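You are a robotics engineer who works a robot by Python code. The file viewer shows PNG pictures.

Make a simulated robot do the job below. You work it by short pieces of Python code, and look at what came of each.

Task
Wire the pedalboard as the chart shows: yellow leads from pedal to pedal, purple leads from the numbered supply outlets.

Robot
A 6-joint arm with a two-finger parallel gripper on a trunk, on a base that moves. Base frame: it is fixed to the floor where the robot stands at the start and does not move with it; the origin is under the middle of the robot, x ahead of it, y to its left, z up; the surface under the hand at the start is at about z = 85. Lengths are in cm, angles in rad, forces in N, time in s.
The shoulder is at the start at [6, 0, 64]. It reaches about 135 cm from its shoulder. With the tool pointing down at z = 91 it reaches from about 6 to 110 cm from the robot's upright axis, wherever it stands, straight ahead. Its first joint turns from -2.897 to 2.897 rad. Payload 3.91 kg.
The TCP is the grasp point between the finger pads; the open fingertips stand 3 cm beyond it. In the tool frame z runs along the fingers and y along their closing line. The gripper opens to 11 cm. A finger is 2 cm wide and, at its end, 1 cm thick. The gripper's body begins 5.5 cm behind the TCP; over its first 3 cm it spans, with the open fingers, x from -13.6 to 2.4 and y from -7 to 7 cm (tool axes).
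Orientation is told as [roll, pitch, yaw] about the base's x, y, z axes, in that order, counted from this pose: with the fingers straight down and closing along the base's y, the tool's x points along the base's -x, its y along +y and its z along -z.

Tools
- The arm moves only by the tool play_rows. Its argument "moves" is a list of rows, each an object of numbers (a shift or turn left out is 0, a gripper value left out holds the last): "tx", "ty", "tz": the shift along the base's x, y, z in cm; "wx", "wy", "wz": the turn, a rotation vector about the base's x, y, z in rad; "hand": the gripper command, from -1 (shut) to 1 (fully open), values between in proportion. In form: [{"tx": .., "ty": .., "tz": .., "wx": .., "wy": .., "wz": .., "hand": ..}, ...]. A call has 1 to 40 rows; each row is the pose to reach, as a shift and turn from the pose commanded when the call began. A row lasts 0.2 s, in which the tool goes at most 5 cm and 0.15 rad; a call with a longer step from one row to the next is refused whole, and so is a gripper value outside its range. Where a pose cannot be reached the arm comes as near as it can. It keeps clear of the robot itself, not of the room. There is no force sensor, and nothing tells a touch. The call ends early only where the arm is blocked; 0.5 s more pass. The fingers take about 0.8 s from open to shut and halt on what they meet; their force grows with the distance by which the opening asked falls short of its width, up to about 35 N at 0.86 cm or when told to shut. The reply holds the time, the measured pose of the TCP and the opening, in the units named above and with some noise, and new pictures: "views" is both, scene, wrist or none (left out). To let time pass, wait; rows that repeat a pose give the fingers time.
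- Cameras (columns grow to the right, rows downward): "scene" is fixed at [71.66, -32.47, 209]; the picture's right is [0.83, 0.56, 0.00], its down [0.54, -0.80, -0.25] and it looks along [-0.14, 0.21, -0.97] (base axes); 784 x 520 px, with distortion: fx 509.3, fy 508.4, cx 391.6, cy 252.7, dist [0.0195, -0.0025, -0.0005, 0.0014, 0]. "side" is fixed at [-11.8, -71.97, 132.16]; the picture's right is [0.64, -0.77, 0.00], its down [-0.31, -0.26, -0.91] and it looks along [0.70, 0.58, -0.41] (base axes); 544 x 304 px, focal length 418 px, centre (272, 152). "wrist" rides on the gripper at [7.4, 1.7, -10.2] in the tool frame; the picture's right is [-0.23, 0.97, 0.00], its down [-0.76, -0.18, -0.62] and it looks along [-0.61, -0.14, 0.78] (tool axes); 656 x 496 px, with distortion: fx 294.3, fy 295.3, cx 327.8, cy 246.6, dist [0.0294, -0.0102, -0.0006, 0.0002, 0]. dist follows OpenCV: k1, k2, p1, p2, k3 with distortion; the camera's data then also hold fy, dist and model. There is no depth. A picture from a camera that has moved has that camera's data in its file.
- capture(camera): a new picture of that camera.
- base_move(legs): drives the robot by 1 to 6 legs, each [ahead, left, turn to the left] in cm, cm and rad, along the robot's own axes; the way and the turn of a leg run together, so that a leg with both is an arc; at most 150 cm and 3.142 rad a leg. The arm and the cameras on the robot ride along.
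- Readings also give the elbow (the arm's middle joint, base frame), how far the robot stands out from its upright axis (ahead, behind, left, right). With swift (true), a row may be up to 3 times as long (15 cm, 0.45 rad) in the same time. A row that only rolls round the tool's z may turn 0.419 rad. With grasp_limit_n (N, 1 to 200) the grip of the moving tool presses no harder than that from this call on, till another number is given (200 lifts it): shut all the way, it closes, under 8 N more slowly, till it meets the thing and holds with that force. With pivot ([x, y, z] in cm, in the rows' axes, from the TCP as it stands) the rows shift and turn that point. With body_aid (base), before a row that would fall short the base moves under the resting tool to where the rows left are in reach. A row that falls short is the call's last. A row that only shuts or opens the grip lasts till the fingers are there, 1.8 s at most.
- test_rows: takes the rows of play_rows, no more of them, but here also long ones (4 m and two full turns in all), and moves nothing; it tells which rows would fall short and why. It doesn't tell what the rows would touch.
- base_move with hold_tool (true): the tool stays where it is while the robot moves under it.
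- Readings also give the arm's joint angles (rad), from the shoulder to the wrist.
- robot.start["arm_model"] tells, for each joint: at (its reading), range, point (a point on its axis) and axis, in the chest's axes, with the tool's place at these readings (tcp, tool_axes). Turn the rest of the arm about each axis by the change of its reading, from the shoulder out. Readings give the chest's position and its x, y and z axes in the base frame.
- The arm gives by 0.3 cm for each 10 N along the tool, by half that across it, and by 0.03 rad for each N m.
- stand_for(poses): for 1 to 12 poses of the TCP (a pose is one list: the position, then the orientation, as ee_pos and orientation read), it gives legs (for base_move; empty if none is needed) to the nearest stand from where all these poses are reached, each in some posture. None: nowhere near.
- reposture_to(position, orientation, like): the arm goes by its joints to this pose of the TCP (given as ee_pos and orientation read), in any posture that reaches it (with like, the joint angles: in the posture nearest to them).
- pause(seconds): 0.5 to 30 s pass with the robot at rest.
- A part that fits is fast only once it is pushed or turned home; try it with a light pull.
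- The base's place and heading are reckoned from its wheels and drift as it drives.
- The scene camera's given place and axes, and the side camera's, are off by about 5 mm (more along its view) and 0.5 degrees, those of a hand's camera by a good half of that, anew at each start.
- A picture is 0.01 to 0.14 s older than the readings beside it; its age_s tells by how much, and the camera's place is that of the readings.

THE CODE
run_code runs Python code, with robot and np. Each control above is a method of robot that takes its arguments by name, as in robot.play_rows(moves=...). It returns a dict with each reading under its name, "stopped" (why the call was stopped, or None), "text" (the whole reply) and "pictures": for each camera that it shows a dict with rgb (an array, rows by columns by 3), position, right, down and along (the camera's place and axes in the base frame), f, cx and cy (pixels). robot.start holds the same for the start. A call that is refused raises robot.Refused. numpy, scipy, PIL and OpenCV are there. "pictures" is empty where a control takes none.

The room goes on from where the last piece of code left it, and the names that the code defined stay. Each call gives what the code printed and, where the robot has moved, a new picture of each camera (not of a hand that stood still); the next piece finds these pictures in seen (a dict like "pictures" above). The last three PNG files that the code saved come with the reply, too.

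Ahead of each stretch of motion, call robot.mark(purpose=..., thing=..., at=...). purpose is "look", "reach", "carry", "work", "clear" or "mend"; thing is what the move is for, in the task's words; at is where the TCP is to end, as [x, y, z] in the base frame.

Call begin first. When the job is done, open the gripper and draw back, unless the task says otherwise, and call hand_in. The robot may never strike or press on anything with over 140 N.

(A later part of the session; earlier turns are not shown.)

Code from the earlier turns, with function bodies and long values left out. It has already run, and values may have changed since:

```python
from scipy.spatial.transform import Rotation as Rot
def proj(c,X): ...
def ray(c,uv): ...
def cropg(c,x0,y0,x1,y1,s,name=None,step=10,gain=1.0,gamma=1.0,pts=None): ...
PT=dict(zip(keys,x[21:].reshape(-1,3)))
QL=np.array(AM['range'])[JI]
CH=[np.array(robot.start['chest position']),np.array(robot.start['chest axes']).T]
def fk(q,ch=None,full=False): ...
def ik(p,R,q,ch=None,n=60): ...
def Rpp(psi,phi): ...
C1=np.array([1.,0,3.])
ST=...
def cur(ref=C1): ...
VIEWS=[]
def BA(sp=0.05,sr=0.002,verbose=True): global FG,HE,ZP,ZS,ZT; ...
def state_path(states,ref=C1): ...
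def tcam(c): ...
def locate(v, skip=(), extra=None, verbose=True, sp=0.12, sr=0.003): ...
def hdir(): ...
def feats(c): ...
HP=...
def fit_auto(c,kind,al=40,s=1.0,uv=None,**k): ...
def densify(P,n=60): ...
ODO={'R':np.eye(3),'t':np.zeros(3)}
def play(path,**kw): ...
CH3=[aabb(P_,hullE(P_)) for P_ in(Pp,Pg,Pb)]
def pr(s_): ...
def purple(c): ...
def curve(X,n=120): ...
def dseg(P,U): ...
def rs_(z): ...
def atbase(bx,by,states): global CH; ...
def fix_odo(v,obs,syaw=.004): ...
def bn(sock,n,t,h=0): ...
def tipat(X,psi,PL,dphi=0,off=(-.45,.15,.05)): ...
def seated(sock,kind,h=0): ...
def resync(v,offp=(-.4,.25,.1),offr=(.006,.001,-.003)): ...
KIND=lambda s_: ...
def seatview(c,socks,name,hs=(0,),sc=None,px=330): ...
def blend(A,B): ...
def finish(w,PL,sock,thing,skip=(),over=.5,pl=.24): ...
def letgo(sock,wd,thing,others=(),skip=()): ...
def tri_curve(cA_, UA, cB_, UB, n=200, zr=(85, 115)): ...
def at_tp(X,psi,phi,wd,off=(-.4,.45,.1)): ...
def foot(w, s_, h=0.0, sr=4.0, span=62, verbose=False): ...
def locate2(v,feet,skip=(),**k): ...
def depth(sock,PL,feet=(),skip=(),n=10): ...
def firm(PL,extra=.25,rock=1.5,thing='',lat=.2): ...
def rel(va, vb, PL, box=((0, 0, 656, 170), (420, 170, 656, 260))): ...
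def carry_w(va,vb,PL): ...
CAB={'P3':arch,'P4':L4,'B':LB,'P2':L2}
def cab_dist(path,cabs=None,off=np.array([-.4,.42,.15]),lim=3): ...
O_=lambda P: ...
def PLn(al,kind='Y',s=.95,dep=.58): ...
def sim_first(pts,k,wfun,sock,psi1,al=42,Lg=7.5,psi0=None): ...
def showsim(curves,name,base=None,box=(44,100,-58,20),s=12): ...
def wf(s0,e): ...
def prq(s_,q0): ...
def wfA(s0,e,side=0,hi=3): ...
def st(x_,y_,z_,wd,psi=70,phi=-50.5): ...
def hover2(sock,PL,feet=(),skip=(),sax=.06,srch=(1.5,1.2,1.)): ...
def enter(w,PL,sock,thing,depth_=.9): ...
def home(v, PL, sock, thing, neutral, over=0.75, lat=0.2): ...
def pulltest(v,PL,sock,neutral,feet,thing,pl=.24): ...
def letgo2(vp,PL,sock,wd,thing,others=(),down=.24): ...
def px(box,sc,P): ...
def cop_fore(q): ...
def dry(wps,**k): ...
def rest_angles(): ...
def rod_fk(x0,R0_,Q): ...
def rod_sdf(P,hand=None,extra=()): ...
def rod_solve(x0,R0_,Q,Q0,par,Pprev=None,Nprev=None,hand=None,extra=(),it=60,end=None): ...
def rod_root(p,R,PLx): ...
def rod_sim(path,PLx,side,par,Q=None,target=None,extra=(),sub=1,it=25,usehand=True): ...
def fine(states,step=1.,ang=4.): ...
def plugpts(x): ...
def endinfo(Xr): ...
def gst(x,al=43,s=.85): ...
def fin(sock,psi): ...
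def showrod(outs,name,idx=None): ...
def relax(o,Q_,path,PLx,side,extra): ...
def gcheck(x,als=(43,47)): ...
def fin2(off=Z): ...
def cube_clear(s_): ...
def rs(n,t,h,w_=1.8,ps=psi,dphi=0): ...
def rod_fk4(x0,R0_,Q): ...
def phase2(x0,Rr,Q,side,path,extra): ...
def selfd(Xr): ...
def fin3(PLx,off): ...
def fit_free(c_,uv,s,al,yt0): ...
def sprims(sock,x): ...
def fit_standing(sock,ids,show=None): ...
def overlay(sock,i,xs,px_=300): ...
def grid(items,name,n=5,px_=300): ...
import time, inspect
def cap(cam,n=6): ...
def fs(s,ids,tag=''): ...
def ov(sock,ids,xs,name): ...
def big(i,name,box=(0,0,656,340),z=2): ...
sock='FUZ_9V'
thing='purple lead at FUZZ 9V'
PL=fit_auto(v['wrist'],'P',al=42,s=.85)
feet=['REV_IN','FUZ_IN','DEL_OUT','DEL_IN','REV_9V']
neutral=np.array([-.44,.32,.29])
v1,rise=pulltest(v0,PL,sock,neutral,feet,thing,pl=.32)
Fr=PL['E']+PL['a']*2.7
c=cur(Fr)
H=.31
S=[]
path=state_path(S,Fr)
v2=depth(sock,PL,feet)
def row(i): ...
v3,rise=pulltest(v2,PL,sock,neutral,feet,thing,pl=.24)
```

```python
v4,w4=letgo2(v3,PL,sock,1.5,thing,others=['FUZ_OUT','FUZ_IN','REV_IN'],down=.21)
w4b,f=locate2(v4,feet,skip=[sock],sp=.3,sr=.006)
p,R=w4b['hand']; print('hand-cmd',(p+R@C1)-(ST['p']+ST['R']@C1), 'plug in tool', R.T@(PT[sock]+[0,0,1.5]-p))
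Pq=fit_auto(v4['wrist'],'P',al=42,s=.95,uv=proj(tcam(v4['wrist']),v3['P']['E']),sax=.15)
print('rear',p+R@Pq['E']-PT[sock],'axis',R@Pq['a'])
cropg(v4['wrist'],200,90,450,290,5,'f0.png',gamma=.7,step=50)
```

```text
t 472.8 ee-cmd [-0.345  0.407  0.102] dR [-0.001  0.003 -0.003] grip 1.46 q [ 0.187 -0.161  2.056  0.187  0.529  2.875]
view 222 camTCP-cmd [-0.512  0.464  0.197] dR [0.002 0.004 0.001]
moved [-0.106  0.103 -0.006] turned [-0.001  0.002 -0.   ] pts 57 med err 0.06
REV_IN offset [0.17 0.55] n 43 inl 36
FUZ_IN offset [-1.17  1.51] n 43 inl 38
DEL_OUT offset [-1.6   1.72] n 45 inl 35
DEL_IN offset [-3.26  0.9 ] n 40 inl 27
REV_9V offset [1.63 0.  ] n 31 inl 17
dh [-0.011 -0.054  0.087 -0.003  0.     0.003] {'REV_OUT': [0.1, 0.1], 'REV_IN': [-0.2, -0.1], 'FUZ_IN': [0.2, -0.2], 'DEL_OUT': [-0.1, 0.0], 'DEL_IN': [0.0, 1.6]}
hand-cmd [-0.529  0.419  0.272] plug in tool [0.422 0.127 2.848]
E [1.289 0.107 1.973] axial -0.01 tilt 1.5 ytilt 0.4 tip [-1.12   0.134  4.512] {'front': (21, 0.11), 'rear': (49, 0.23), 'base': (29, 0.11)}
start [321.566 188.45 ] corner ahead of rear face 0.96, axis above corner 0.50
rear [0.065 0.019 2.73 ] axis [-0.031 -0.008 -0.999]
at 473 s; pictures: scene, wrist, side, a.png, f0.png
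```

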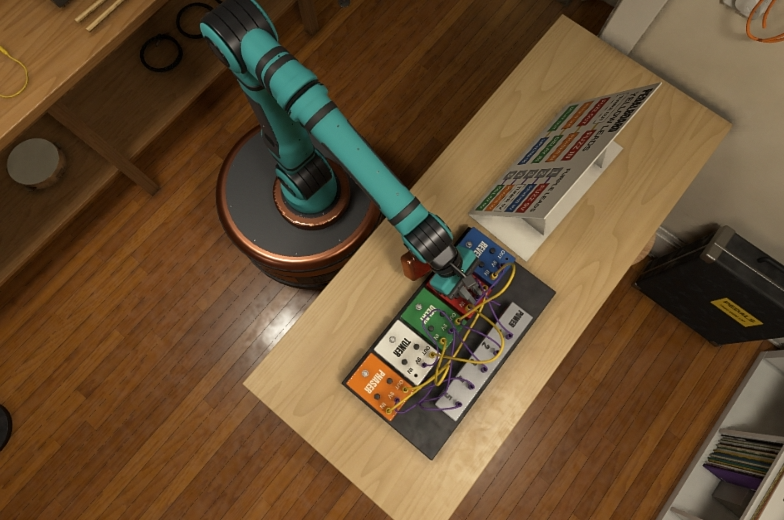

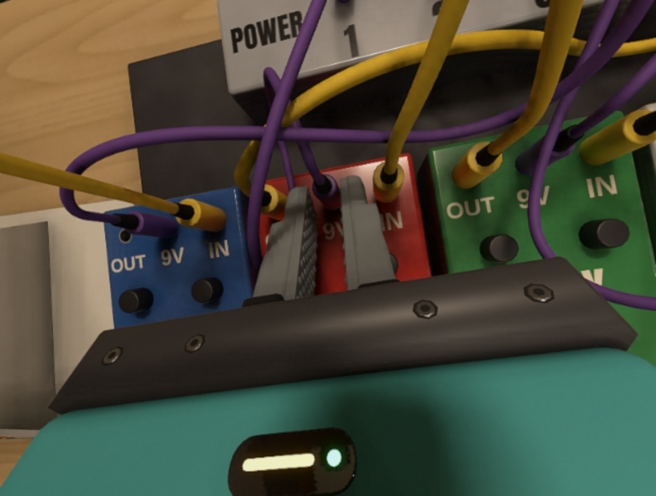

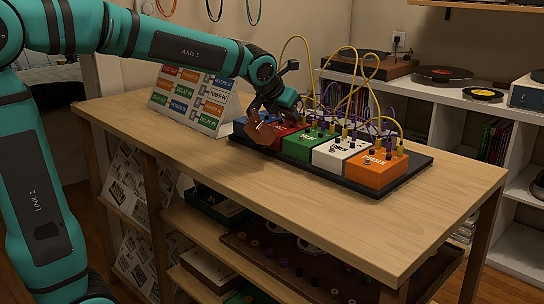

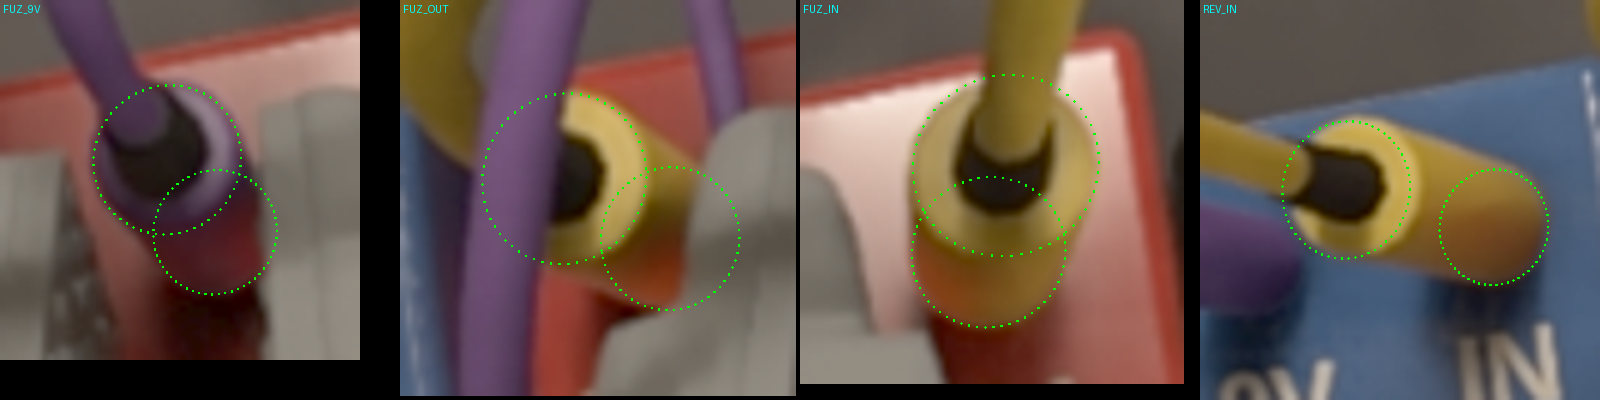

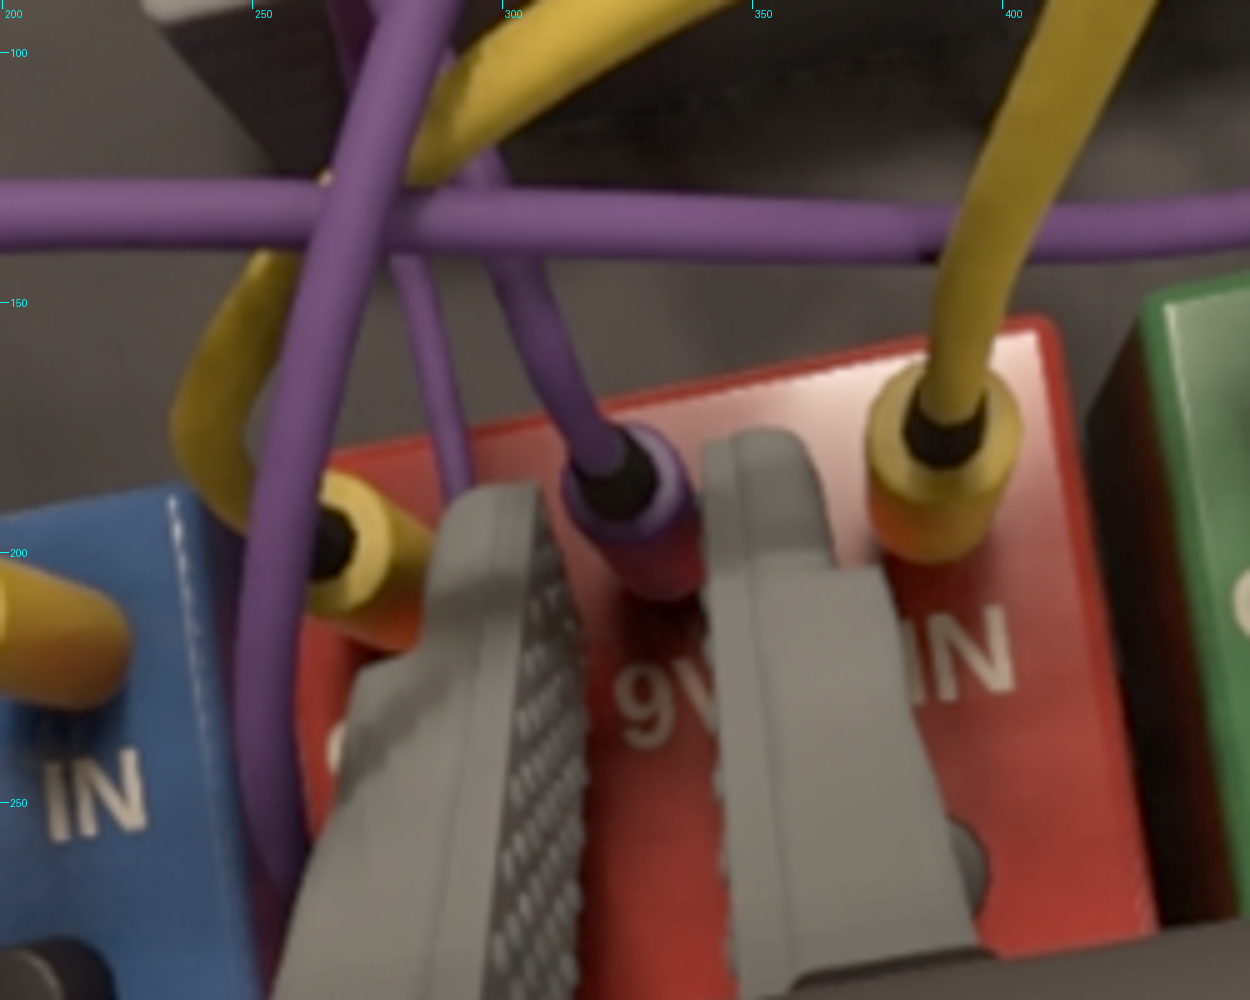

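```python
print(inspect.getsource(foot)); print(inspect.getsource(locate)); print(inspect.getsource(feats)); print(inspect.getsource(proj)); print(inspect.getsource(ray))
Ss=['S1','S2','S3','S4','S5']
for i,v in enumerate(VIEWS):
    if 'w' not in v: continue
    c_=v['w']; vis=[]
    for s in Ss:
        uv=proj(c_,PT[s]); d=PT[s]-c_['position']
        if d@c_['along']>0 and 10<uv[0]<646 and 8<uv[1]<280: vis.append('%s:%d/%d'%(s,np.degrees(np.arccos(-d[2]/np.linalg.norm(d))),np.linalg.norm(d)))
    if len(vis)>=2 and i>=43: print(i,' '.join(vis))
```

```text
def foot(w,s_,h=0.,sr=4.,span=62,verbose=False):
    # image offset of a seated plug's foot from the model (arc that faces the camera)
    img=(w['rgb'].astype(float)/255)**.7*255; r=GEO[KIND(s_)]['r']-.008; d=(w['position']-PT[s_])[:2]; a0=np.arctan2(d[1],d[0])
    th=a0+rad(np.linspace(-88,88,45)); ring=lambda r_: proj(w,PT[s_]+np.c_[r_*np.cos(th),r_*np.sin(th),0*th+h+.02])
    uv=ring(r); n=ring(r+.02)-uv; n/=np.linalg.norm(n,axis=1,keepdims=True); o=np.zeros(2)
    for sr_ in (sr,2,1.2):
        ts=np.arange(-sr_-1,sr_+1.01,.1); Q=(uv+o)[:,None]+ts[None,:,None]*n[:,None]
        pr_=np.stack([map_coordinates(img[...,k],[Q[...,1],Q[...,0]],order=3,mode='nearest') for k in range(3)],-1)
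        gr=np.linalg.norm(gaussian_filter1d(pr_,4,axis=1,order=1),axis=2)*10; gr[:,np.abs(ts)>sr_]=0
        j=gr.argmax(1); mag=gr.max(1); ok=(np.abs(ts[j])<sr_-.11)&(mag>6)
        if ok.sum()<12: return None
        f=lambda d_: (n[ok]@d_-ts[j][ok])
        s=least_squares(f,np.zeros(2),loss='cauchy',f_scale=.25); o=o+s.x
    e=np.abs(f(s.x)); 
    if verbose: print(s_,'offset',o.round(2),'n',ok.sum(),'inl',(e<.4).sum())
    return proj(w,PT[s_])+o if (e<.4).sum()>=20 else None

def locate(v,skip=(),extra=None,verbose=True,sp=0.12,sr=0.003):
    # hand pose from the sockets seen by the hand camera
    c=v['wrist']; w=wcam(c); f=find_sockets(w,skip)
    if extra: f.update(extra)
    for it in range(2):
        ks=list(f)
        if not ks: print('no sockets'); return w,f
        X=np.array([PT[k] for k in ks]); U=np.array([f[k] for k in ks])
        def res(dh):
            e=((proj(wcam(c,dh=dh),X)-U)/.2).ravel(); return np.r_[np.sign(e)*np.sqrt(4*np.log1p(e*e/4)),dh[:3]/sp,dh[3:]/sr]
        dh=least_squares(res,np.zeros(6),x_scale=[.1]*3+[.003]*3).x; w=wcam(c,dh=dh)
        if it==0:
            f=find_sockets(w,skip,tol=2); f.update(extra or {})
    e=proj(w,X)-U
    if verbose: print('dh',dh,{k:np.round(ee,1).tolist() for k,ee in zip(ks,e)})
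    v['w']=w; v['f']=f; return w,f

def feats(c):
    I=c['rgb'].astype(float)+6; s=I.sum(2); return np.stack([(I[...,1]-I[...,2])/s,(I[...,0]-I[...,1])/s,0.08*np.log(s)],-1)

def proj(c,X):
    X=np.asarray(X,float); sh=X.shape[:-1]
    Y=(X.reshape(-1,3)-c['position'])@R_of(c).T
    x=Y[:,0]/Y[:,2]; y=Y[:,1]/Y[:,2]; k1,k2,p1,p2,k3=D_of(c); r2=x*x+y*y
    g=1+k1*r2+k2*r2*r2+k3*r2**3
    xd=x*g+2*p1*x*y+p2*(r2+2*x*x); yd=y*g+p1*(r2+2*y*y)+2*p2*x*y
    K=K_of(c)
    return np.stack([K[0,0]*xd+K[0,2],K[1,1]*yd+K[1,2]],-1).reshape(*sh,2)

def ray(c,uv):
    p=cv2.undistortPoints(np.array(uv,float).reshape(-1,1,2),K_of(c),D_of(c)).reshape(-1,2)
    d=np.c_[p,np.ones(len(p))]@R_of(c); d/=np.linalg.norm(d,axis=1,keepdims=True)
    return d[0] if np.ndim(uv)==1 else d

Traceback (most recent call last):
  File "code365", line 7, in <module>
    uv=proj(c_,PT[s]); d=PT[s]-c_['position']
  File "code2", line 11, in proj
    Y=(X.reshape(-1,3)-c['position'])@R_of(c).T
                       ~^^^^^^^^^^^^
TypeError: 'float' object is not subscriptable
at 473 s; pictures: none, as the robot has not moved
```

```python
for i,v in enumerate(VIEWS):
    if not isinstance(v.get('w'),dict): continue
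    c_=v['w']; vis=[]
    for s in Ss:
        uv=proj(c_,PT[s]); d=PT[s]-c_['position']
        if d@c_['along']>0 and 10<uv[0]<646 and 8<uv[1]<280: vis.append('%s:%d/%d'%(s,np.degrees(np.arccos(-d[2]/np.linalg.norm(d))),np.linalg.norm(d)))
    if len(vis)>=2 and i>=43: print(i,' '.join(vis))
```

```text
43 S1:1/17 S2:15/18 S3:28/20 S4:39/22 S5:47/25
44 S1:3/15 S2:18/16 S3:32/18 S4:43/21 S5:51/24
45 S1:3/15 S2:18/16 S3:32/18 S4:43/21 S5:51/24
53 S1:43/24 S2:39/23 S3:39/23
54 S1:46/23 S2:43/21 S3:42/21
55 S1:46/23 S2:43/21
64 S4:6/17 S5:17/18
65 S4:7/15 S5:20/16
66 S4:7/15 S5:19/16
75 S1:38/50 S2:40/51 S3:42/53 S4:45/55 S5:47/57
92 S1:53/29 S2:48/27
93 S1:53/28 S2:47/25 S3:41/22 S4:35/20 S5:31/19
95 S1:53/29 S2:49/27
98 S2:48/24 S3:41/22 S4:35/20 S5:30/19
99 S1:55/29 S2:50/26 S3:46/24 S4:42/22
100 S2:55/28 S3:50/25 S4:46/23 S5:43/22
101 S2:53/27 S3:48/24 S4:42/21 S5:37/20
103 S1:55/29 S2:50/26 S3:46/24 S4:42/22 S5:41/22
104 S1:56/28 S2:52/25 S3:47/23 S4:44/21
105 S1:55/28 S2:51/25 S3:46/23 S4:42/22
106 S1:56/28 S2:52/25 S3:47/23 S4:44/21
107 S1:56/28 S2:51/25 S3:47/23 S4:43/21
111 S1:52/31 S2:48/28 S3:44/26 S4:41/25 S5:40/24
112 S1:55/29 S2:51/26 S3:46/23 S4:43/22
113 S1:55/28 S2:50/26 S3:46/23 S4:42/22
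114 S1:54/29 S2:49/26 S3:45/24 S4:41/22 S5:40/22
115 S1:55/29 S2:51/26 S3:47/24 S4:44/23 S5:42/22
116 S1:57/29 S2:53/26 S3:49/24 S4:46/22 S5:45/22
117 S1:57/29 S2:53/26 S3:49/24 S4:46/22 S5:44/22
118 S1:57/29 S2:53/26 S3:49/24 S4:46/22
122 S1:26/33 S2:18/31 S3:9/30 S4:0/29 S5:8/29
123 S2:5/17 S3:16/17 S4:29/19 S5:40/22
124 S2:5/16 S3:15/17 S4:29/19 S5:40/21
125 S2:6/15 S3:18/16 S4:32/18 S5:43/21
126 S2:5/15 S3:16/16 S4:31/18 S5:42/21
127 S2:5/15 S3:17/16 S4:31/18 S5:42/21
128 S2:5/15 S3:17/16 S4:31/18 S5:42/21
135 S1:10/27 S2:19/28 S3:28/30
136 S1:16/17 S2:29/19 S3:39/22 S4:47/25 S5:54/29
137 S1:16/17 S2:29/19 S3:40/22 S4:48/25 S5:54/29
138 S1:19/16 S2:33/18 S3:44/21 S4:51/24
139 S1:19/16 S2:33/18 S3:44/21 S4:52/24
140 S1:18/16 S2:33/18 S3:43/21 S4:51/24
141 S1:19/16 S2:33/18 S3:44/21 S4:52/24
142 S2:8/17 S3:18/17 S4:30/19 S5:41/22
143 S2:5/15 S3:16/16 S4:30/18 S5:41/21
144 S2:5/17 S3:15/17 S4:28/19 S5:39/22
145 S2:6/15 S3:18/16 S4:31/18 S5:42/21
146 S2:6/15 S3:17/16 S4:31/18 S5:42/21
147 S2:6/15 S3:17/16 S4:31/18 S5:42/21
148 S1:67/27 S2:63/24
158 S1:39/24 S2:39/24 S3:42/26
159 S1:41/23 S2:42/23
167 S1:48/31 S2:45/29 S3:42/28 S4:40/27
168 S1:48/28 S2:44/26 S3:40/24 S4:37/24 S5:38/24
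169 S1:50/28 S2:46/25 S3:42/24 S4:39/23 S5:40/23
170 S1:54/26 S2:49/24 S3:46/22 S4:43/21
171 S1:54/26 S2:49/24 S3:45/22 S4:43/21
172 S1:53/26 S2:49/24 S3:45/22 S4:42/21
177 S1:39/25 S2:36/24 S3:37/24
178 S1:40/23 S2:38/23 S3:39/23
185 S1:43/26 S2:47/27 S3:51/30
186 S1:47/24 S2:50/26
191 S1:47/23 S2:44/22
192 S1:47/23 S2:44/21
193 S1:48/23 S2:44/22
194 S1:47/23 S2:44/21
195 S1:47/23 S2:44/21
199 S1:58/36 S2:55/32 S3:51/29 S4:47/27 S5:44/26
200 S1:61/35 S2:57/31 S3:53/28 S4:50/26 S5:46/24
201 S2:60/30 S3:57/27 S4:53/25 S5:50/23
202 S2:60/30 S3:57/27 S4:53/25 S5:50/23
203 S2:60/30 S3:57/27 S4:53/25 S5:50/23
209 S1:44/30 S2:41/28 S3:39/28 S4:39/28 S5:41/28
210 S1:47/27 S2:43/25 S3:41/25 S4:41/25 S5:43/25
211 S1:49/26 S2:46/24 S3:44/23 S4:44/23 S5:46/24
212 S1:54/25 S2:50/23 S3:48/22 S4:48/22
213 S1:53/25 S2:50/23 S3:47/22 S4:47/22
214 S1:53/25 S2:50/23 S3:48/22 S4:48/22
at 473 s; pictures: none, as the robot has not moved
```

```python
def footz(c_,s):
    uv=proj(c_,PT[s]); d=PT[s]-c_['position']
    if not(d@c_['along']>0 and 12<uv[0]<644 and 8<uv[1]<280): return None
    if np.degrees(np.arccos(-d[2]/np.linalg.norm(d)))<28: return None
    u=foot(c_,s,sr=3.)
    if u is None: return None
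    ez=(proj(c_,PT[s]+[0,0,.1])-uv)/.1; h=d[:2]/np.linalg.norm(d[:2]); t=np.array([-h[1],h[0],0]); et=(proj(c_,PT[s]+.1*t)-uv)/.1
    return np.linalg.solve(np.c_[ez,et],u-uv)
setat={'S4':13,'S2':45,'S5':66,'S1':141,'S3':147}
TAB={}
for i,v in enumerate(VIEWS):
    if not isinstance(v.get('w'),dict) or i<92: continue
    r={s:footz(v['w'],s) for s in Ss if i>=setat[s]}
    r={k:x for k,x in r.items() if x is not None}
    if len(r)>=2:
        TAB[i]=r; print(i,'  '.join('%s %5.2f (%5.2f)'%(s,*r[s]) if s in r else ' '*16 for s in Ss))
```

```text
93                   S2  0.06 (-0.00)                    S4 -0.05 (-0.00)  S5  0.04 ( 0.01)
98                   S2  0.06 ( 0.00)                    S4 -0.06 (-0.00)  S5  0.02 ( 0.00)
99                   S2  0.06 (-0.01)                    S4 -0.07 (-0.01)                  
100                   S2  0.06 (-0.00)                    S4 -0.04 (-0.01)  S5  0.06 ( 0.01)
101                   S2  0.06 ( 0.00)                    S4 -0.06 ( 0.00)  S5  0.06 (-0.01)
103                   S2  0.06 (-0.00)                    S4 -0.06 (-0.00)  S5  0.03 ( 0.01)
104                   S2  0.06 (-0.00)                    S4 -0.07 (-0.00)                  
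105                   S2  0.05 (-0.00)                    S4 -0.06 ( 0.00)                  
106                   S2  0.06 ( 0.00)                    S4 -0.07 (-0.00)                  
107                   S2  0.06 (-0.00)                    S4 -0.08 (-0.01)                  
111                   S2  0.06 (-0.00)                    S4 -0.06 (-0.01)  S5  0.03 ( 0.00)
112                   S2  0.06 (-0.00)                    S4 -0.07 (-0.00)                  
113                   S2  0.07 (-0.00)                    S4 -0.06 ( 0.00)                  
114                   S2  0.06 (-0.01)                    S4 -0.06 ( 0.00)  S5  0.03 ( 0.00)
115                   S2  0.06 (-0.00)                    S4 -0.07 (-0.01)  S5  0.03 ( 0.00)
116                   S2  0.06 (-0.00)                    S4 -0.07 (-0.01)  S5  0.04 ( 0.01)
117                   S2  0.06 ( 0.00)                    S4 -0.06 (-0.02)  S5  0.03 ( 0.00)
118                   S2  0.06 ( 0.00)                    S4 -0.06 (-0.01)                  
123                                                       S4 -0.03 (-0.01)  S5  0.01 (-0.00)
124                                                       S4 -0.05 (-0.02)  S5 -0.01 (-0.00)
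125                                                       S4 -0.00 (-0.02)  S5  0.05 (-0.02)
126                                                       S4 -0.02 (-0.05)  S5  0.01 (-0.06)
127                                                       S4 -0.02 (-0.07)  S5  0.01 (-0.06)
128                                                       S4 -0.03 (-0.07)  S5  0.00 (-0.06)
136                   S2  0.32 ( 0.02)                    S4  0.13 (-0.03)                  
137                   S2  0.05 (-0.01)                    S4 -0.02 ( 0.00)                  
138                   S2 -0.02 (-0.02)                    S4  0.13 ( 0.17)                  
139                   S2  0.10 ( 0.01)                    S4 -0.01 ( 0.02)                  
140                   S2  0.11 ( 0.01)                    S4 -0.00 ( 0.00)                  
141                   S2  0.12 ( 0.02)                    S4 -0.01 ( 0.01)                  
142                                                       S4 -0.01 ( 0.00)  S5  0.01 (-0.00)
143                                                       S4 -0.02 (-0.01)  S5  0.01 ( 0.00)
144                                                       S4 -0.02 (-0.00)  S5  0.01 (-0.00)
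145                                                       S4 -0.02 (-0.01)  S5  0.01 (-0.00)
146                                                       S4 -0.02 (-0.01)  S5  0.01 (-0.00)
147                                                       S4 -0.02 ( 0.01)  S5  0.03 ( 0.02)
158 S1 -0.06 (-0.03)  S2  0.04 (-0.03)  S3 -0.07 (-0.02)                                    
159 S1 -0.07 (-0.01)  S2  0.05 (-0.01)                                                      
167 S1  0.00 ( 0.00)  S2  0.12 ( 0.01)  S3 -0.01 (-0.00)  S4 -0.02 (-0.00)                  
168 S1 -0.04 (-0.00)                                      S4 -0.01 ( 0.01)  S5  0.09 ( 0.01)
169 S1 -0.05 ( 0.00)                                      S4 -0.04 (-0.00)  S5  0.05 (-0.00)
170 S1 -0.02 ( 0.01)                                      S4 -0.03 ( 0.00)                  
171 S1 -0.08 ( 0.01)  S2  0.04 ( 0.01)                    S4 -0.08 (-0.00)                  
172 S1 -0.08 ( 0.01)  S2  0.05 ( 0.01)                    S4 -0.08 (-0.01)                  
177 S1 -0.01 (-0.01)  S2  0.10 (-0.02)  S3 -0.04 (-0.00)                                    
178 S1 -0.00 (-0.03)  S2  0.10 (-0.01)  S3 -0.03 (-0.01)                                    
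185 S1  0.04 (-0.02)  S2  0.16 (-0.01)  S3  0.04 (-0.02)                                    
186 S1  0.04 (-0.02)  S2  0.16 (-0.01)                                                      
191 S1  0.02 (-0.00)  S2  0.13 ( 0.00)                                                      
192 S1  0.02 (-0.01)  S2  0.13 (-0.00)                                                      
193 S1  0.07 ( 0.00)  S2  0.17 (-0.00)                                                      
194 S1  0.03 (-0.00)  S2  0.14 (-0.01)                                                      
195 S1  0.03 ( 0.00)  S2  0.14 ( 0.00)                                                      
199 S1  0.00 ( 0.02)  S2  0.14 ( 0.02)  S3  0.02 ( 0.01)  S4  0.02 ( 0.00)  S5  0.13 (-0.01)
200 S1  0.04 ( 0.03)  S2  0.14 ( 0.03)  S3  0.03 ( 0.01)  S4  0.03 ( 0.00)  S5  0.12 (-0.00)
201                   S2 -0.04 ( 0.14)  S3  0.03 ( 0.01)  S4  0.04 (-0.00)  S5  0.11 ( 0.00)
202                   S2 -0.07 ( 0.16)  S3 -0.00 ( 0.01)  S4  0.01 (-0.01)  S5  0.08 (-0.01)
203                   S2  0.13 ( 0.03)  S3 -0.00 ( 0.02)  S4  0.00 (-0.01)  S5  0.08 (-0.00)
209 S1  0.04 ( 0.01)  S2  0.18 ( 0.01)                    S4  0.04 (-0.00)  S5  0.13 (-0.00)
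210 S1  0.02 ( 0.00)  S2  0.16 ( 0.00)  S3  0.02 ( 0.01)  S4  0.01 (-0.00)  S5  0.11 ( 0.00)
211 S1  0.03 (-0.01)  S2  0.14 (-0.00)  S3  0.01 (-0.01)  S4  0.02 (-0.02)  S5  0.09 (-0.02)
212 S1 -0.01 (-0.01)  S2  0.10 (-0.00)  S3 -0.02 (-0.01)  S4 -0.01 (-0.02)                  
213 S1 -0.00 (-0.01)  S2  0.12 (-0.01)  S3 -0.01 (-0.01)  S4 -0.01 (-0.03)                  
214 S1 -0.00 (-0.01)  S2  0.11 (-0.01)  S3 -0.01 (-0.01)  S4 -0.00 (-0.03)
at 473 s; pictures: none, as the robot has not moved
```

```python
def footz2(c_,s,amin=20):
    uv=proj(c_,PT[s]); d=PT[s]-c_['position']
    if not(d@c_['along']>0 and 14<uv[0]<642 and 8<uv[1]<290): return None
    if np.degrees(np.arccos(-d[2]/np.linalg.norm(d)))<amin: return None
    if 240<uv[0]<400 and uv[1]>165: return None
    u=foot(c_,s,sr=3.)
    if u is None: return None
    ez=(proj(c_,PT[s]+[0,0,.1])-uv)/.1; h=d[:2]/np.linalg.norm(d[:2]); t=np.array([-h[1],h[0],0]); et=(proj(c_,PT[s]+.1*t)-uv)/.1
    return np.linalg.solve(np.c_[ez,et],u-uv)
setP={'REV_9V':39,'REV_IN':189,'FUZ_OUT':21,'FUZ_9V':79,'FUZ_IN':162,'DEL_OUT':181,'DEL_9V':55,'DEL_IN':214,'TUN_OUT':172,'TUN_9V':118,'PHA_OUT':203,'PHA_9V':7,'PHA_IN':29}
print('    '+' '.join('%8s'%k for k in setP))
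for i,v in enumerate(VIEWS):
    if not isinstance(v.get('w'),dict) or i<25: continue
    r={s:footz2(v['w'],s) for s in setP if i>setP[s]}
    r={k:x for k,x in r.items() if x is not None}
    if r: print('%3d '%i+' '.join(('%7.2f'%r[s][0]+('*' if s in v.get('f',{}) else ('?' if abs(r[s][1])>.06 else ' '))) if s in r else ' '*8 for s in setP),len([k for k in v.get('f',{}) if k not in setP or i<=setP[k]]))
```

```text
1  6
122                     -0.13     0.10                      -0.11                      -0.08                             4
123                                                         -0.10                                                        3
124                                                         -0.09                                                        3
125                                                         -0.09                                                        1
126                                                         -0.08                                                        2
127                                                         -0.07                                                        2
128                                                         -0.07                                                        2
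135   -0.04             -0.15    -0.06                                                                                   2
136                     -0.01?    0.17?                      0.06                                                        1
137                     -0.03*    0.12*                     -0.05                                                        3
138                     -0.04*    0.09?                                                                                  3
139                     -0.03*    0.09                                                                                   4
140                     -0.02*    0.09                                                                                   2
141                     -0.02     0.13                                                                                   0
142                                                         -0.09                                                        4
143                                                         -0.09                                                        4
145                                                         -0.09                                                        5
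146                                                         -0.09                                                        5
147                                                         -0.08                                                        0
157   -0.07?            -0.22?    0.06                      -0.06                      -0.05                             2
158   -0.01*                                                -0.02                      -0.05                             3
159    0.02*                                                -0.04                      -0.04                             4
160                     -0.12                               -0.04                                                        4
161                     -0.14                               -0.04                                                        4
162                                                         -0.04                                                        0
167   -0.00?             0.09?            -0.02                                                          -0.01*   -0.08  2
168                                       -0.07             -0.02*                                       -0.02*   -0.05  3
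169                                       -0.04             -0.02*                                       -0.01*   -0.06  3
170                                        0.02             -0.03*                                       -0.01*          3
171                                       -0.00             -0.03*                                       -0.01*          4
172                                       -0.01             -0.03                                        -0.01           0
176    0.00*            -0.14             -0.18             -0.03*            -0.01*   -0.01*                            2
177    0.00*            -0.06                                                 -0.03*   -0.01                             2
178   -0.00*            -0.14     0.17                                        -0.02*   -0.02                             2
179                      0.10                                                 -0.00*    0.04                             2
180                     -0.07     0.15                                        -0.00*    0.04                             2
181                               0.16                                        -0.00     0.04                             0
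185                               0.09    -0.03*    0.01*    0.03?                                                       1
186                               0.05    -0.03*    0.01*                                                                1
187                     -0.06*    0.12    -0.04*    0.01*                                                                1
188                     -0.06*    0.11    -0.04*    0.01*                                                                1
189                     -0.06     0.12    -0.04     0.01                                                                 0
190             0.04     0.02    -0.11?   -0.01*            -0.04              0.03*   -0.04*                            1
191             0.05              0.02    -0.01*                              -0.02*    0.01*                            1
192             0.08             -0.03    -0.03*                              -0.03*   -0.02*                            2
193             0.10                      -0.01*                              -0.02*   -0.01*                            1
194             0.10             -0.02    -0.02*                              -0.02*   -0.01*                            1
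195             0.10              0.04    -0.00                               -0.03    -0.01                             0
199                                                         -0.00*            -0.01*                              -0.00* 1
200                                                -0.03    -0.01*            -0.00*    0.00*                     -0.00* 1
201                                                         -0.01*            -0.02*   -0.01*                     -0.02* 2
202                                                         -0.01*            -0.02*   -0.02*                     -0.02* 2
203                                                         -0.03             -0.04    -0.04                      -0.03  0
209    0.05     0.05     0.03     0.23    -0.00*                                       -0.01*   -0.03*    0.06    -0.01  1
210             0.00     0.03             -0.01*                                       -0.01*   -0.03*    0.04           1
211             0.02             -0.03    -0.01*                                       -0.04*   -0.02*                   1
212            -0.04             -0.02?    0.00*   -0.02                      -0.06*   -0.05*   -0.01*                   1
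213             0.02             -0.03?   -0.00*   -0.03                      -0.07*   -0.05*   -0.02*                   1
214             0.01             -0.02?   -0.03    -0.03                      -0.07    -0.05    -0.03                    0
216    0.02*   -0.03*                              -0.03*   -0.00     0.02*                                              0
218   -0.11*   -0.02*                              -0.01*    0.00     0.03*                                              1
219   -0.11*   -0.02*                              -0.00*    0.01     0.05*                                              1
220            -0.04*                              -0.02*   -0.02     0.01*                                              1
221            -0.02*                              -0.01*    0.00     0.03*                                              1
222            -0.03*                              -0.01*    0.01     0.04*                                              1
at 473 s; pictures: none, as the robot has not moved
```

```python
sc_,sd_=v4['scene'],v4['side']
cropg(sc_,375,250,545,430,7,gamma=.8,step=10).save('f0.png')
cropg(sd_,265,25,425,165,8,gamma=.8,step=10).save('f1.png')
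for i in (43,64,123,136,11):
    p,R=VIEWS[i]['hand']; z=R[:,2]; print(i,'phi %.1f'%np.degrees(np.arccos(-z[2])),'dir',np.round(z[:2]/np.linalg.norm(z[:2]),2), VIEWS[i].get('r') and (np.round(VIEWS[i]['r'].get('joint_angles',0),2) if isinstance(VIEWS[i]['r'],dict) else 0))
print({k:(P.min(0).round(1),P.max(0).round(1)) for k,P in HP.items()})
print(ODO, ST.keys())
```

```text
43 phi 45.6 dir [-0.54 -0.84] 0
64 phi 48.0 dir [-0.68 -0.73] 0
123 phi 45.1 dir [-0.69 -0.72] 0
136 phi 47.0 dir [-0.61 -0.79] 0
11 phi 41.2 dir [-0.03  1.  ] 0
{'body': (array([ -4.8,  -7.3, -11. ]), array([ 2.4,  7.3, -5.5])), 'copper': (array([-13.6,  -3.5, -15. ]), array([-3. ,  4.5, -5.5])), 'cam': (array([  3. ,   0.3, -15. ]), array([10.2,  3.4, -9.5]))}
{'R': array([[ 1.   ,  0.001,  0.   ],
       [-0.001,  1.   ,  0.   ],
       [ 0.   ,  0.   ,  1.   ]]), 't': array([-0.441,  0.14 ,  0.   ])} dict_keys(['p', 'R', 'psi', 'phi', 'w', 'q', 'r'])
at 473 s; pictures: f0.png, f1.png
```

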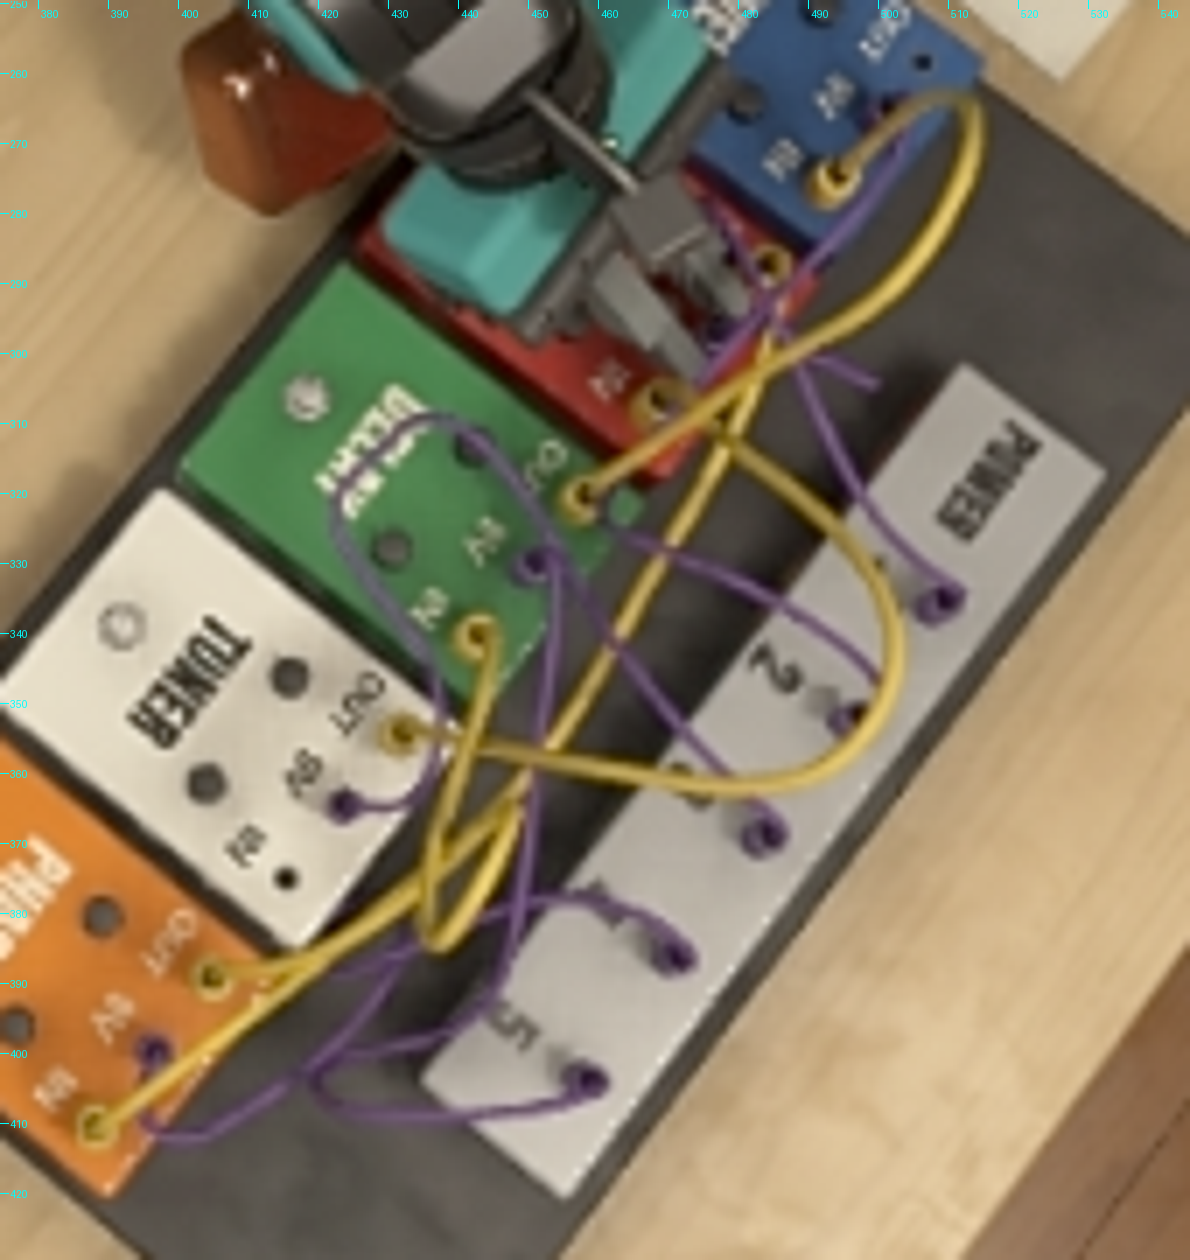

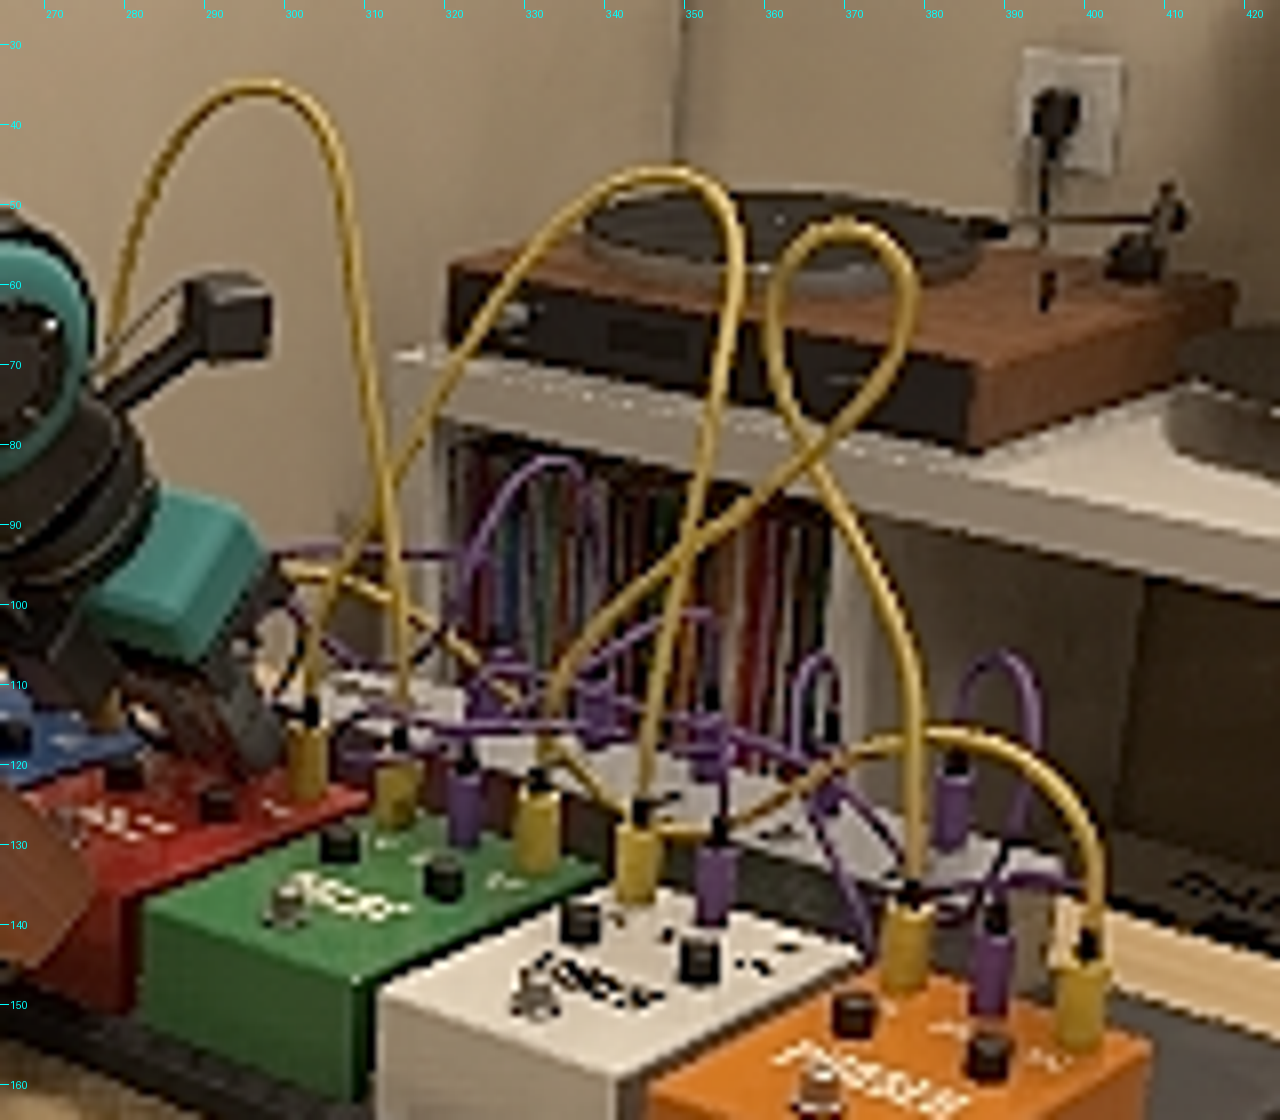

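```python
def U7(L): return np.array(L,float)/7+[375,250]-.5
def U8(L): return np.array(L,float)/8+[265,25]-.5
A_sc=U7([(660,405),(720,435),(790,480),(850,535),(888,600),(895,660),(878,720),(830,768),(760,790),(680,783),(580,762),(480,742),(402,733)])
A_sd=U8([(310,700),(320,620),(360,545),(420,430),(480,330),(550,230),(610,185),(665,172),(715,192),(738,250),(728,360),(700,500),(670,640),(645,800)])
D_sc=U7([(580,497),(650,450),(720,400),(790,358),(860,325),(920,265),(960,195),(975,130),(960,97),(920,100),(880,135),(836,180)])
D_sd=U8([(402,725),(397,600),(385,480),(365,340),(348,210),(325,130),(290,93),(255,86),(210,107),(165,170),(135,250),(112,350),(100,480),(100,630)])
C_sc=U7([(478,633),(490,645),(488,690),(465,760),(440,835),(427,890),(428,930),(440,945),(465,925),(495,875),(513,825),(512,805),(485,825),(430,880),(370,925),(310,960),(260,975),(212,975)])
C_sd=U8([(540,770),(548,705),(575,650),(650,580),(730,520),(810,460),(880,380),(908,310),(897,255),(850,228),(800,245),(773,300),(775,370),(805,445),(850,515),(895,620),(917,700),(917,790),(910,880)])
for k,(a,b) in {'A':(A_sc,A_sd),'D':(D_sc,D_sd),'C':(C_sc,C_sd)}.items():
    CAB[k]=tri_curve(sc_,a,sd_,b,n=120); print(k,np.round(CAB[k][::3],1).tolist())
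p,R,J,ax=fk(ST['q'],full=True); print(J.round(1),ax.round(2)); print(CH)
for E_ in CH3: print(np.round(E_,2))
r=ST['r']; print({k:r[k] for k in r if k not in('pictures','text')})
```

```text
A [[77.1, -9.4, 95.8], [77.2, -10.1, 99.0], [78.6, -10.5, 101.9], [80.4, -11.0, 104.6], [82.2, -11.7, 107.3], [83.7, -12.9, 109.9], [85.1, -14.9, 112.1], [85.4, -18.0, 112.2], [84.1, -19.9, 110.1], [83.0, -20.4, 107.0], [81.9, -20.7, 103.9], [80.2, -21.1, 101.1], [78.5, -21.7, 98.4], [76.6, -22.5, 95.8]]
D [[76.7, -13.1, 95.7], [77.1, -12.4, 98.9], [77.5, -11.6, 102.1], [77.9, -10.5, 105.3], [78.5, -9.4, 108.4], [79.5, -8.1, 111.3], [80.0, -6.2, 114.0], [79.7, -3.1, 114.3], [79.2, -0.9, 111.9], [78.8, 0.3, 108.8], [78.1, 0.7, 105.5], [78.0, 1.0, 102.2], [78.0, 1.1, 98.8], [77.9, 0.5, 95.6]]
C [[76.3, -18.8, 95.8], [76.7, -19.6, 98.8], [77.4, -21.4, 101.4], [77.8, -23.6, 103.7], [78.2, -25.9, 105.9], [78.9, -27.7, 108.5], [79.4, -27.8, 111.6], [79.3, -25.2, 112.3], [78.9, -24.5, 109.3], [78.7, -25.9, 106.4], [78.1, -28.2, 104.2], [77.2, -30.1, 101.8], [76.1, -31.6, 99.1], [75.3, -32.2, 96.1]]
[[ 13.8   4.2  49. ]
 [ 13.8   4.1  64. ]
 [  8.9   5.1 123.2]
 [ 26.6   1.6 122. ]
 [ 61.3  -5.2 110.2]
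 [ 65.9  -5.4 105. ]] [[ 0.    0.   -1.  ]
 [ 0.19  0.98 -0.  ]
 [ 0.19  0.98 -0.  ]
 [ 0.93 -0.18 -0.32]
 [ 0.25  0.95  0.18]
 [ 0.67 -0.03 -0.75]]
[array([13.902,  4.076, 63.91 ]), array([[ 1.   ,  0.006,  0.002],
       [-0.006,  1.   , -0.001],
       [-0.002,  0.001,  1.   ]])]
[[  -0.87    0.09    0.49   13.2 ]
 [   0.87   -0.1    -0.49  -13.81]
 [  -0.86    0.1     0.5    11.24]
 [   0.86   -0.09   -0.5   -12.63]
 [  -0.11   -0.99   -0.01   20.83]
 [  -0.11   -0.99   -0.01   20.83]
 [   0.49   -0.05    0.87 -135.11]
 [   0.49   -0.05    0.87 -135.11]
 [   0.11    0.99    0.01  -62.72]
 [   0.11    0.99    0.01  -62.72]
 [  -0.49    0.05   -0.87  105.04]
 [  -0.49    0.05   -0.87  105.04]
 [   1.      0.      0.    -84.79]
 [   0.      1.      0.    -55.  ]
 [   0.      0.      1.   -111.5 ]
 [  -1.     -0.     -0.     64.6 ]
 [  -0.     -1.     -0.     11.32]
 [  -0.     -0.     -1.     84.82]]
[[  -0.87    0.09    0.49   13.  ]
 [   0.14    0.99   -0.01  -56.8 ]
 [   0.98   -0.11    0.16  -93.86]
 [  -0.86    0.1     0.5    11.5 ]
 [  -0.13   -0.99    0.     27.39]
 [   0.98   -0.12    0.15  -93.38]
 [  -0.     -0.     -1.     85.21]
 [  -0.     -0.     -1.     85.21]
 [   1.      0.      0.    -87.45]
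 [   0.      1.      0.    -48.73]
 [   0.      0.      1.   -111.48]
 [  -1.     -0.     -0.     65.27]
 [  -0.     -1.     -0.     17.02]
 [  -0.     -0.     -1.     85.21]]
[[ -0.    -0.    -1.    84.21]
 [ -0.    -0.    -1.    84.21]
 [ -0.99   0.11  -0.    62.82]
 [ -0.99   0.11  -0.    62.82]
 [ -0.13  -0.99  -0.    21.36]
 [ -0.13  -0.99  -0.    21.36]
 [  0.14   0.99   0.   -64.13]
 [  0.14   0.99   0.   -64.13]
 [  0.99  -0.12  -0.   -81.31]
 [  0.99  -0.12  -0.   -81.31]
 [ -0.    -0.     1.   -86.01]
 [ -0.    -0.     1.   -86.01]
 [  1.     0.     0.   -88.2 ]
 [  0.     1.     0.   -55.  ]
 [  0.     0.     1.   -86.01]
 [ -1.    -0.    -0.    64.6 ]
 [ -0.    -1.    -0.    10.8 ]
 [ -0.    -0.    -1.    84.21]]
{'stopped': None, 'clock': 472.8, 'ee_pos': [75.79, -5.9, 94.8], 'orientation': [0.002, 0.73, 3.089], 'grip_width': 1.46, 'joint angles': [0.187, -0.161, 0.0, 2.056, 0.187, 0.529, 2.875], 'elbow': [9.28, 4.76, 123.34], "joints allow a turn about the tool's z of": [0.175, -5.76], 'robot x, y, heading': [8.27, 4.57, -0.006], 'stands out': [70.3, 30.5, 30.5, 30.5], 'chest position': [14.31, 3.98, 64.03], 'chest axes': [[1.0, -0.0058, -0.0022], [0.0058, 1.0, 0.0003], [0.0022, -0.0003, 1.0]]}
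at 473 s; pictures: none, as the robot has not moved
```

```python
def chest(bx,by,h=0.):
    Rz=Rot.from_euler('z',h).as_matrix(); return [np.array([bx,by,0])+Rz@np.array([6.04,0,63.95]),Rz]
CABP={k:densify(np.array(P),80) for k,P in CAB.items()}
def segd(P,A,B):
    d=B-A; t=np.clip((P-A)@d/(d@d),0,1); return np.linalg.norm(P-A-t[:,None]*d,axis=1)
def armcab(q,ch):
    p,R,J,_=fk(q,ch,True); o={}
    for k in 'ACD':
        P=CABP[k]; o[k]=round(min(segd(P,J[3],J[4]).min()-5.3,np.linalg.norm(P-(p-20.5*R[:,2]),axis=1).min()-6.7,np.linalg.norm(P-(p-15*R[:,2]),axis=1).min()-4.5),1)
    return o
def copf(q,ch):
    p,R,J,_=fk(q,ch,True); P=p+HP['copper']@R.T; A,B=J[3],J[4]; d=B-A; t=np.clip((P-A)@d/(d@d),-1,1); return np.linalg.norm(P-A-t[:,None]*d,axis=1).min()
def gst(s,psi_,al,back=0,h=0,w_=1.8,off=(0,0,0),side=0):
    P_=PLn(al,'P',s=.9,dep=.55); d=Rpp(psi_,90)[:,2]; rt=np.array([d[1],-d[0],0])
    s_=tipat(PT[s]+[0,0,-.8+h]-d*back+rt*side,psi_,P_,0,off=off); s_[5]=w_; return s_
qs=np.array([-.2,.5,1.3,-.8,1.6,0.])
for bx,by in ((9,-40),(9,-55),(10,-70)):
    ch=chest(bx,by)
    for psi_ in (-40,-50,-60):
        for al in (35,42):
            o=[]
            for s in ('S5','S2'):
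                (p,R,s_),=state_path([gst(s,psi_,al)]); q,e=ik(p,R,qs,ch,n=300)
                o.append('%s e%.1f m%.2f cf%.1f %s'%(s,e,np.minimum(q-QL[:,0],QL[:,1]-q).min(),copf(q,ch),list(armcab(q,ch).values())))
            print(bx,by,psi_,al,' | '.join(o).replace('np.float64',''),q.round(2))
```

```text
9 -40 -40 35 S5 e0.0 m0.15 cf6.3 [(12.8), (5.2), (23.6)] | S2 e0.0 m0.19 cf6.3 [(1.4), (-3.2), (12.8)] [-0.2   0.46  1.25  0.48  1.81  0.92]
9 -40 -40 42 S5 e0.0 m0.07 cf6.3 [(13.7), (5.9), (24.3)] | S2 e0.0 m0.13 cf6.3 [(2.2), (-3.9), (13.7)] [-0.18  0.49  1.24  0.57  1.88  0.93]
9 -40 -50 35 S5 e0.0 m0.23 cf6.3 [(14.1), (6.4), (24.8)] | S2 e0.0 m0.29 cf6.3 [(2.4), (-2.8), (13.8)] [-0.19  0.42  1.31  0.53  1.72  1.06]
9 -40 -50 42 S5 e0.0 m0.16 cf6.3 [(15.3), (7.4), (25.7)] | S2 e0.0 m0.23 cf6.3 [(3.5), (-3.0), (14.9)] [-0.16  0.45  1.31  0.63  1.77  1.04]
9 -40 -60 35 S5 e0.0 m0.31 cf6.3 [(14.7), (7.4), (25.7)] | S2 e0.0 m0.39 cf6.3 [(3.1), (-2.5), (14.6)] [-0.17  0.38  1.37  0.57  1.62  1.18]
9 -40 -60 42 S5 e0.0 m0.26 cf6.3 [(16.4), (8.6), (26.9)] | S2 e0.0 m0.35 cf6.3 [(4.5), (-2.3), (15.8)] [-0.15  0.4   1.38  0.68  1.66  1.15]
9 -55 -40 35 S5 e0.0 m0.21 cf6.3 [(14.2), (7.8), (25.2)] | S2 e0.0 m0.23 cf6.3 [(3.0), (-2.3), (14.9)] [-0.37  0.54  1.12  0.54  1.78  1.1 ]
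9 -55 -40 42 S5 e0.0 m0.14 cf6.3 [(15.8), (8.9), (26.6)] | S2 e0.0 m0.18 cf6.3 [(4.3), (-1.6), (16.1)] [-0.35  0.57  1.12  0.64  1.83  1.09]
9 -55 -50 35 S5 e0.0 m0.30 cf6.3 [(14.5), (8.9), (25.6)] | S2 e0.0 m0.34 cf6.3 [(3.8), (-1.5), (15.7)] [-0.36  0.5   1.19  0.58  1.67  1.22]
9 -55 -50 42 S5 e0.0 m0.25 cf6.3 [(16.3), (10.2), (26.9)] | S2 e0.0 m0.30 cf6.3 [(5.3), (-0.6), (17.1)] [-0.33  0.52  1.2   0.68  1.7   1.2 ]
9 -55 -60 35 S5 e0.0 m0.40 cf6.3 [(14.7), (9.7), (25.7)] | S2 e0.0 m0.45 cf6.3 [(4.4), (-1.1), (15.4)] [-0.35  0.45  1.26  0.6   1.55  1.35]
9 -55 -60 42 S5 e0.0 m0.36 cf6.3 [(16.4), (11.1), (27.0)] | S2 e0.0 m0.43 cf6.3 [(6.0), (0.0), (16.8)] [-0.32  0.47  1.28  0.72  1.58  1.31]
10 -70 -40 35 S5 e0.0 m0.26 cf6.3 [(14.2), (10.1), (25.2)] | S2 e0.0 m0.24 cf6.2 [(4.4), (-0.2), (16.3)] [-0.52  0.67  0.91  0.58  1.77  1.27]
10 -70 -40 42 S5 e0.0 m0.21 cf6.3 [(15.9), (11.5), (26.6)] | S2 e0.0 m0.21 cf6.2 [(6.1), (1.2), (17.9)] [-0.5   0.68  0.92  0.7   1.8   1.27]
10 -70 -50 35 S5 e0.0 m0.36 cf6.3 [(14.5), (10.9), (25.6)] | S2 e0.0 m0.37 cf6.3 [(5.1), (0.4), (15.9)] [-0.51  0.61  1.    0.6   1.64  1.39]
10 -70 -50 42 S5 e0.0 m0.33 cf6.3 [(16.3), (12.5), (26.9)] | S2 e0.0 m0.35 cf6.3 [(6.8), (1.9), (17.4)] [-0.49  0.62  1.02  0.72  1.66  1.37]
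10 -70 -60 35 S5 e0.0 m0.48 cf6.3 [(14.7), (11.4), (25.7)] | S2 e0.0 m0.49 cf6.3 [(5.2), (0.7), (15.4)] [-0.51  0.56  1.09  0.61  1.52  1.51]
10 -70 -60 42 S5 e0.0 m0.45 cf6.3 [(16.4), (13.1), (27.0)] | S2 e0.0 m0.49 cf6.3 [(7.1), (2.2), (16.8)] [-0.48  0.56  1.12  0.74  1.51  1.47]
at 473 s; pictures: none, as the robot has not moved
```

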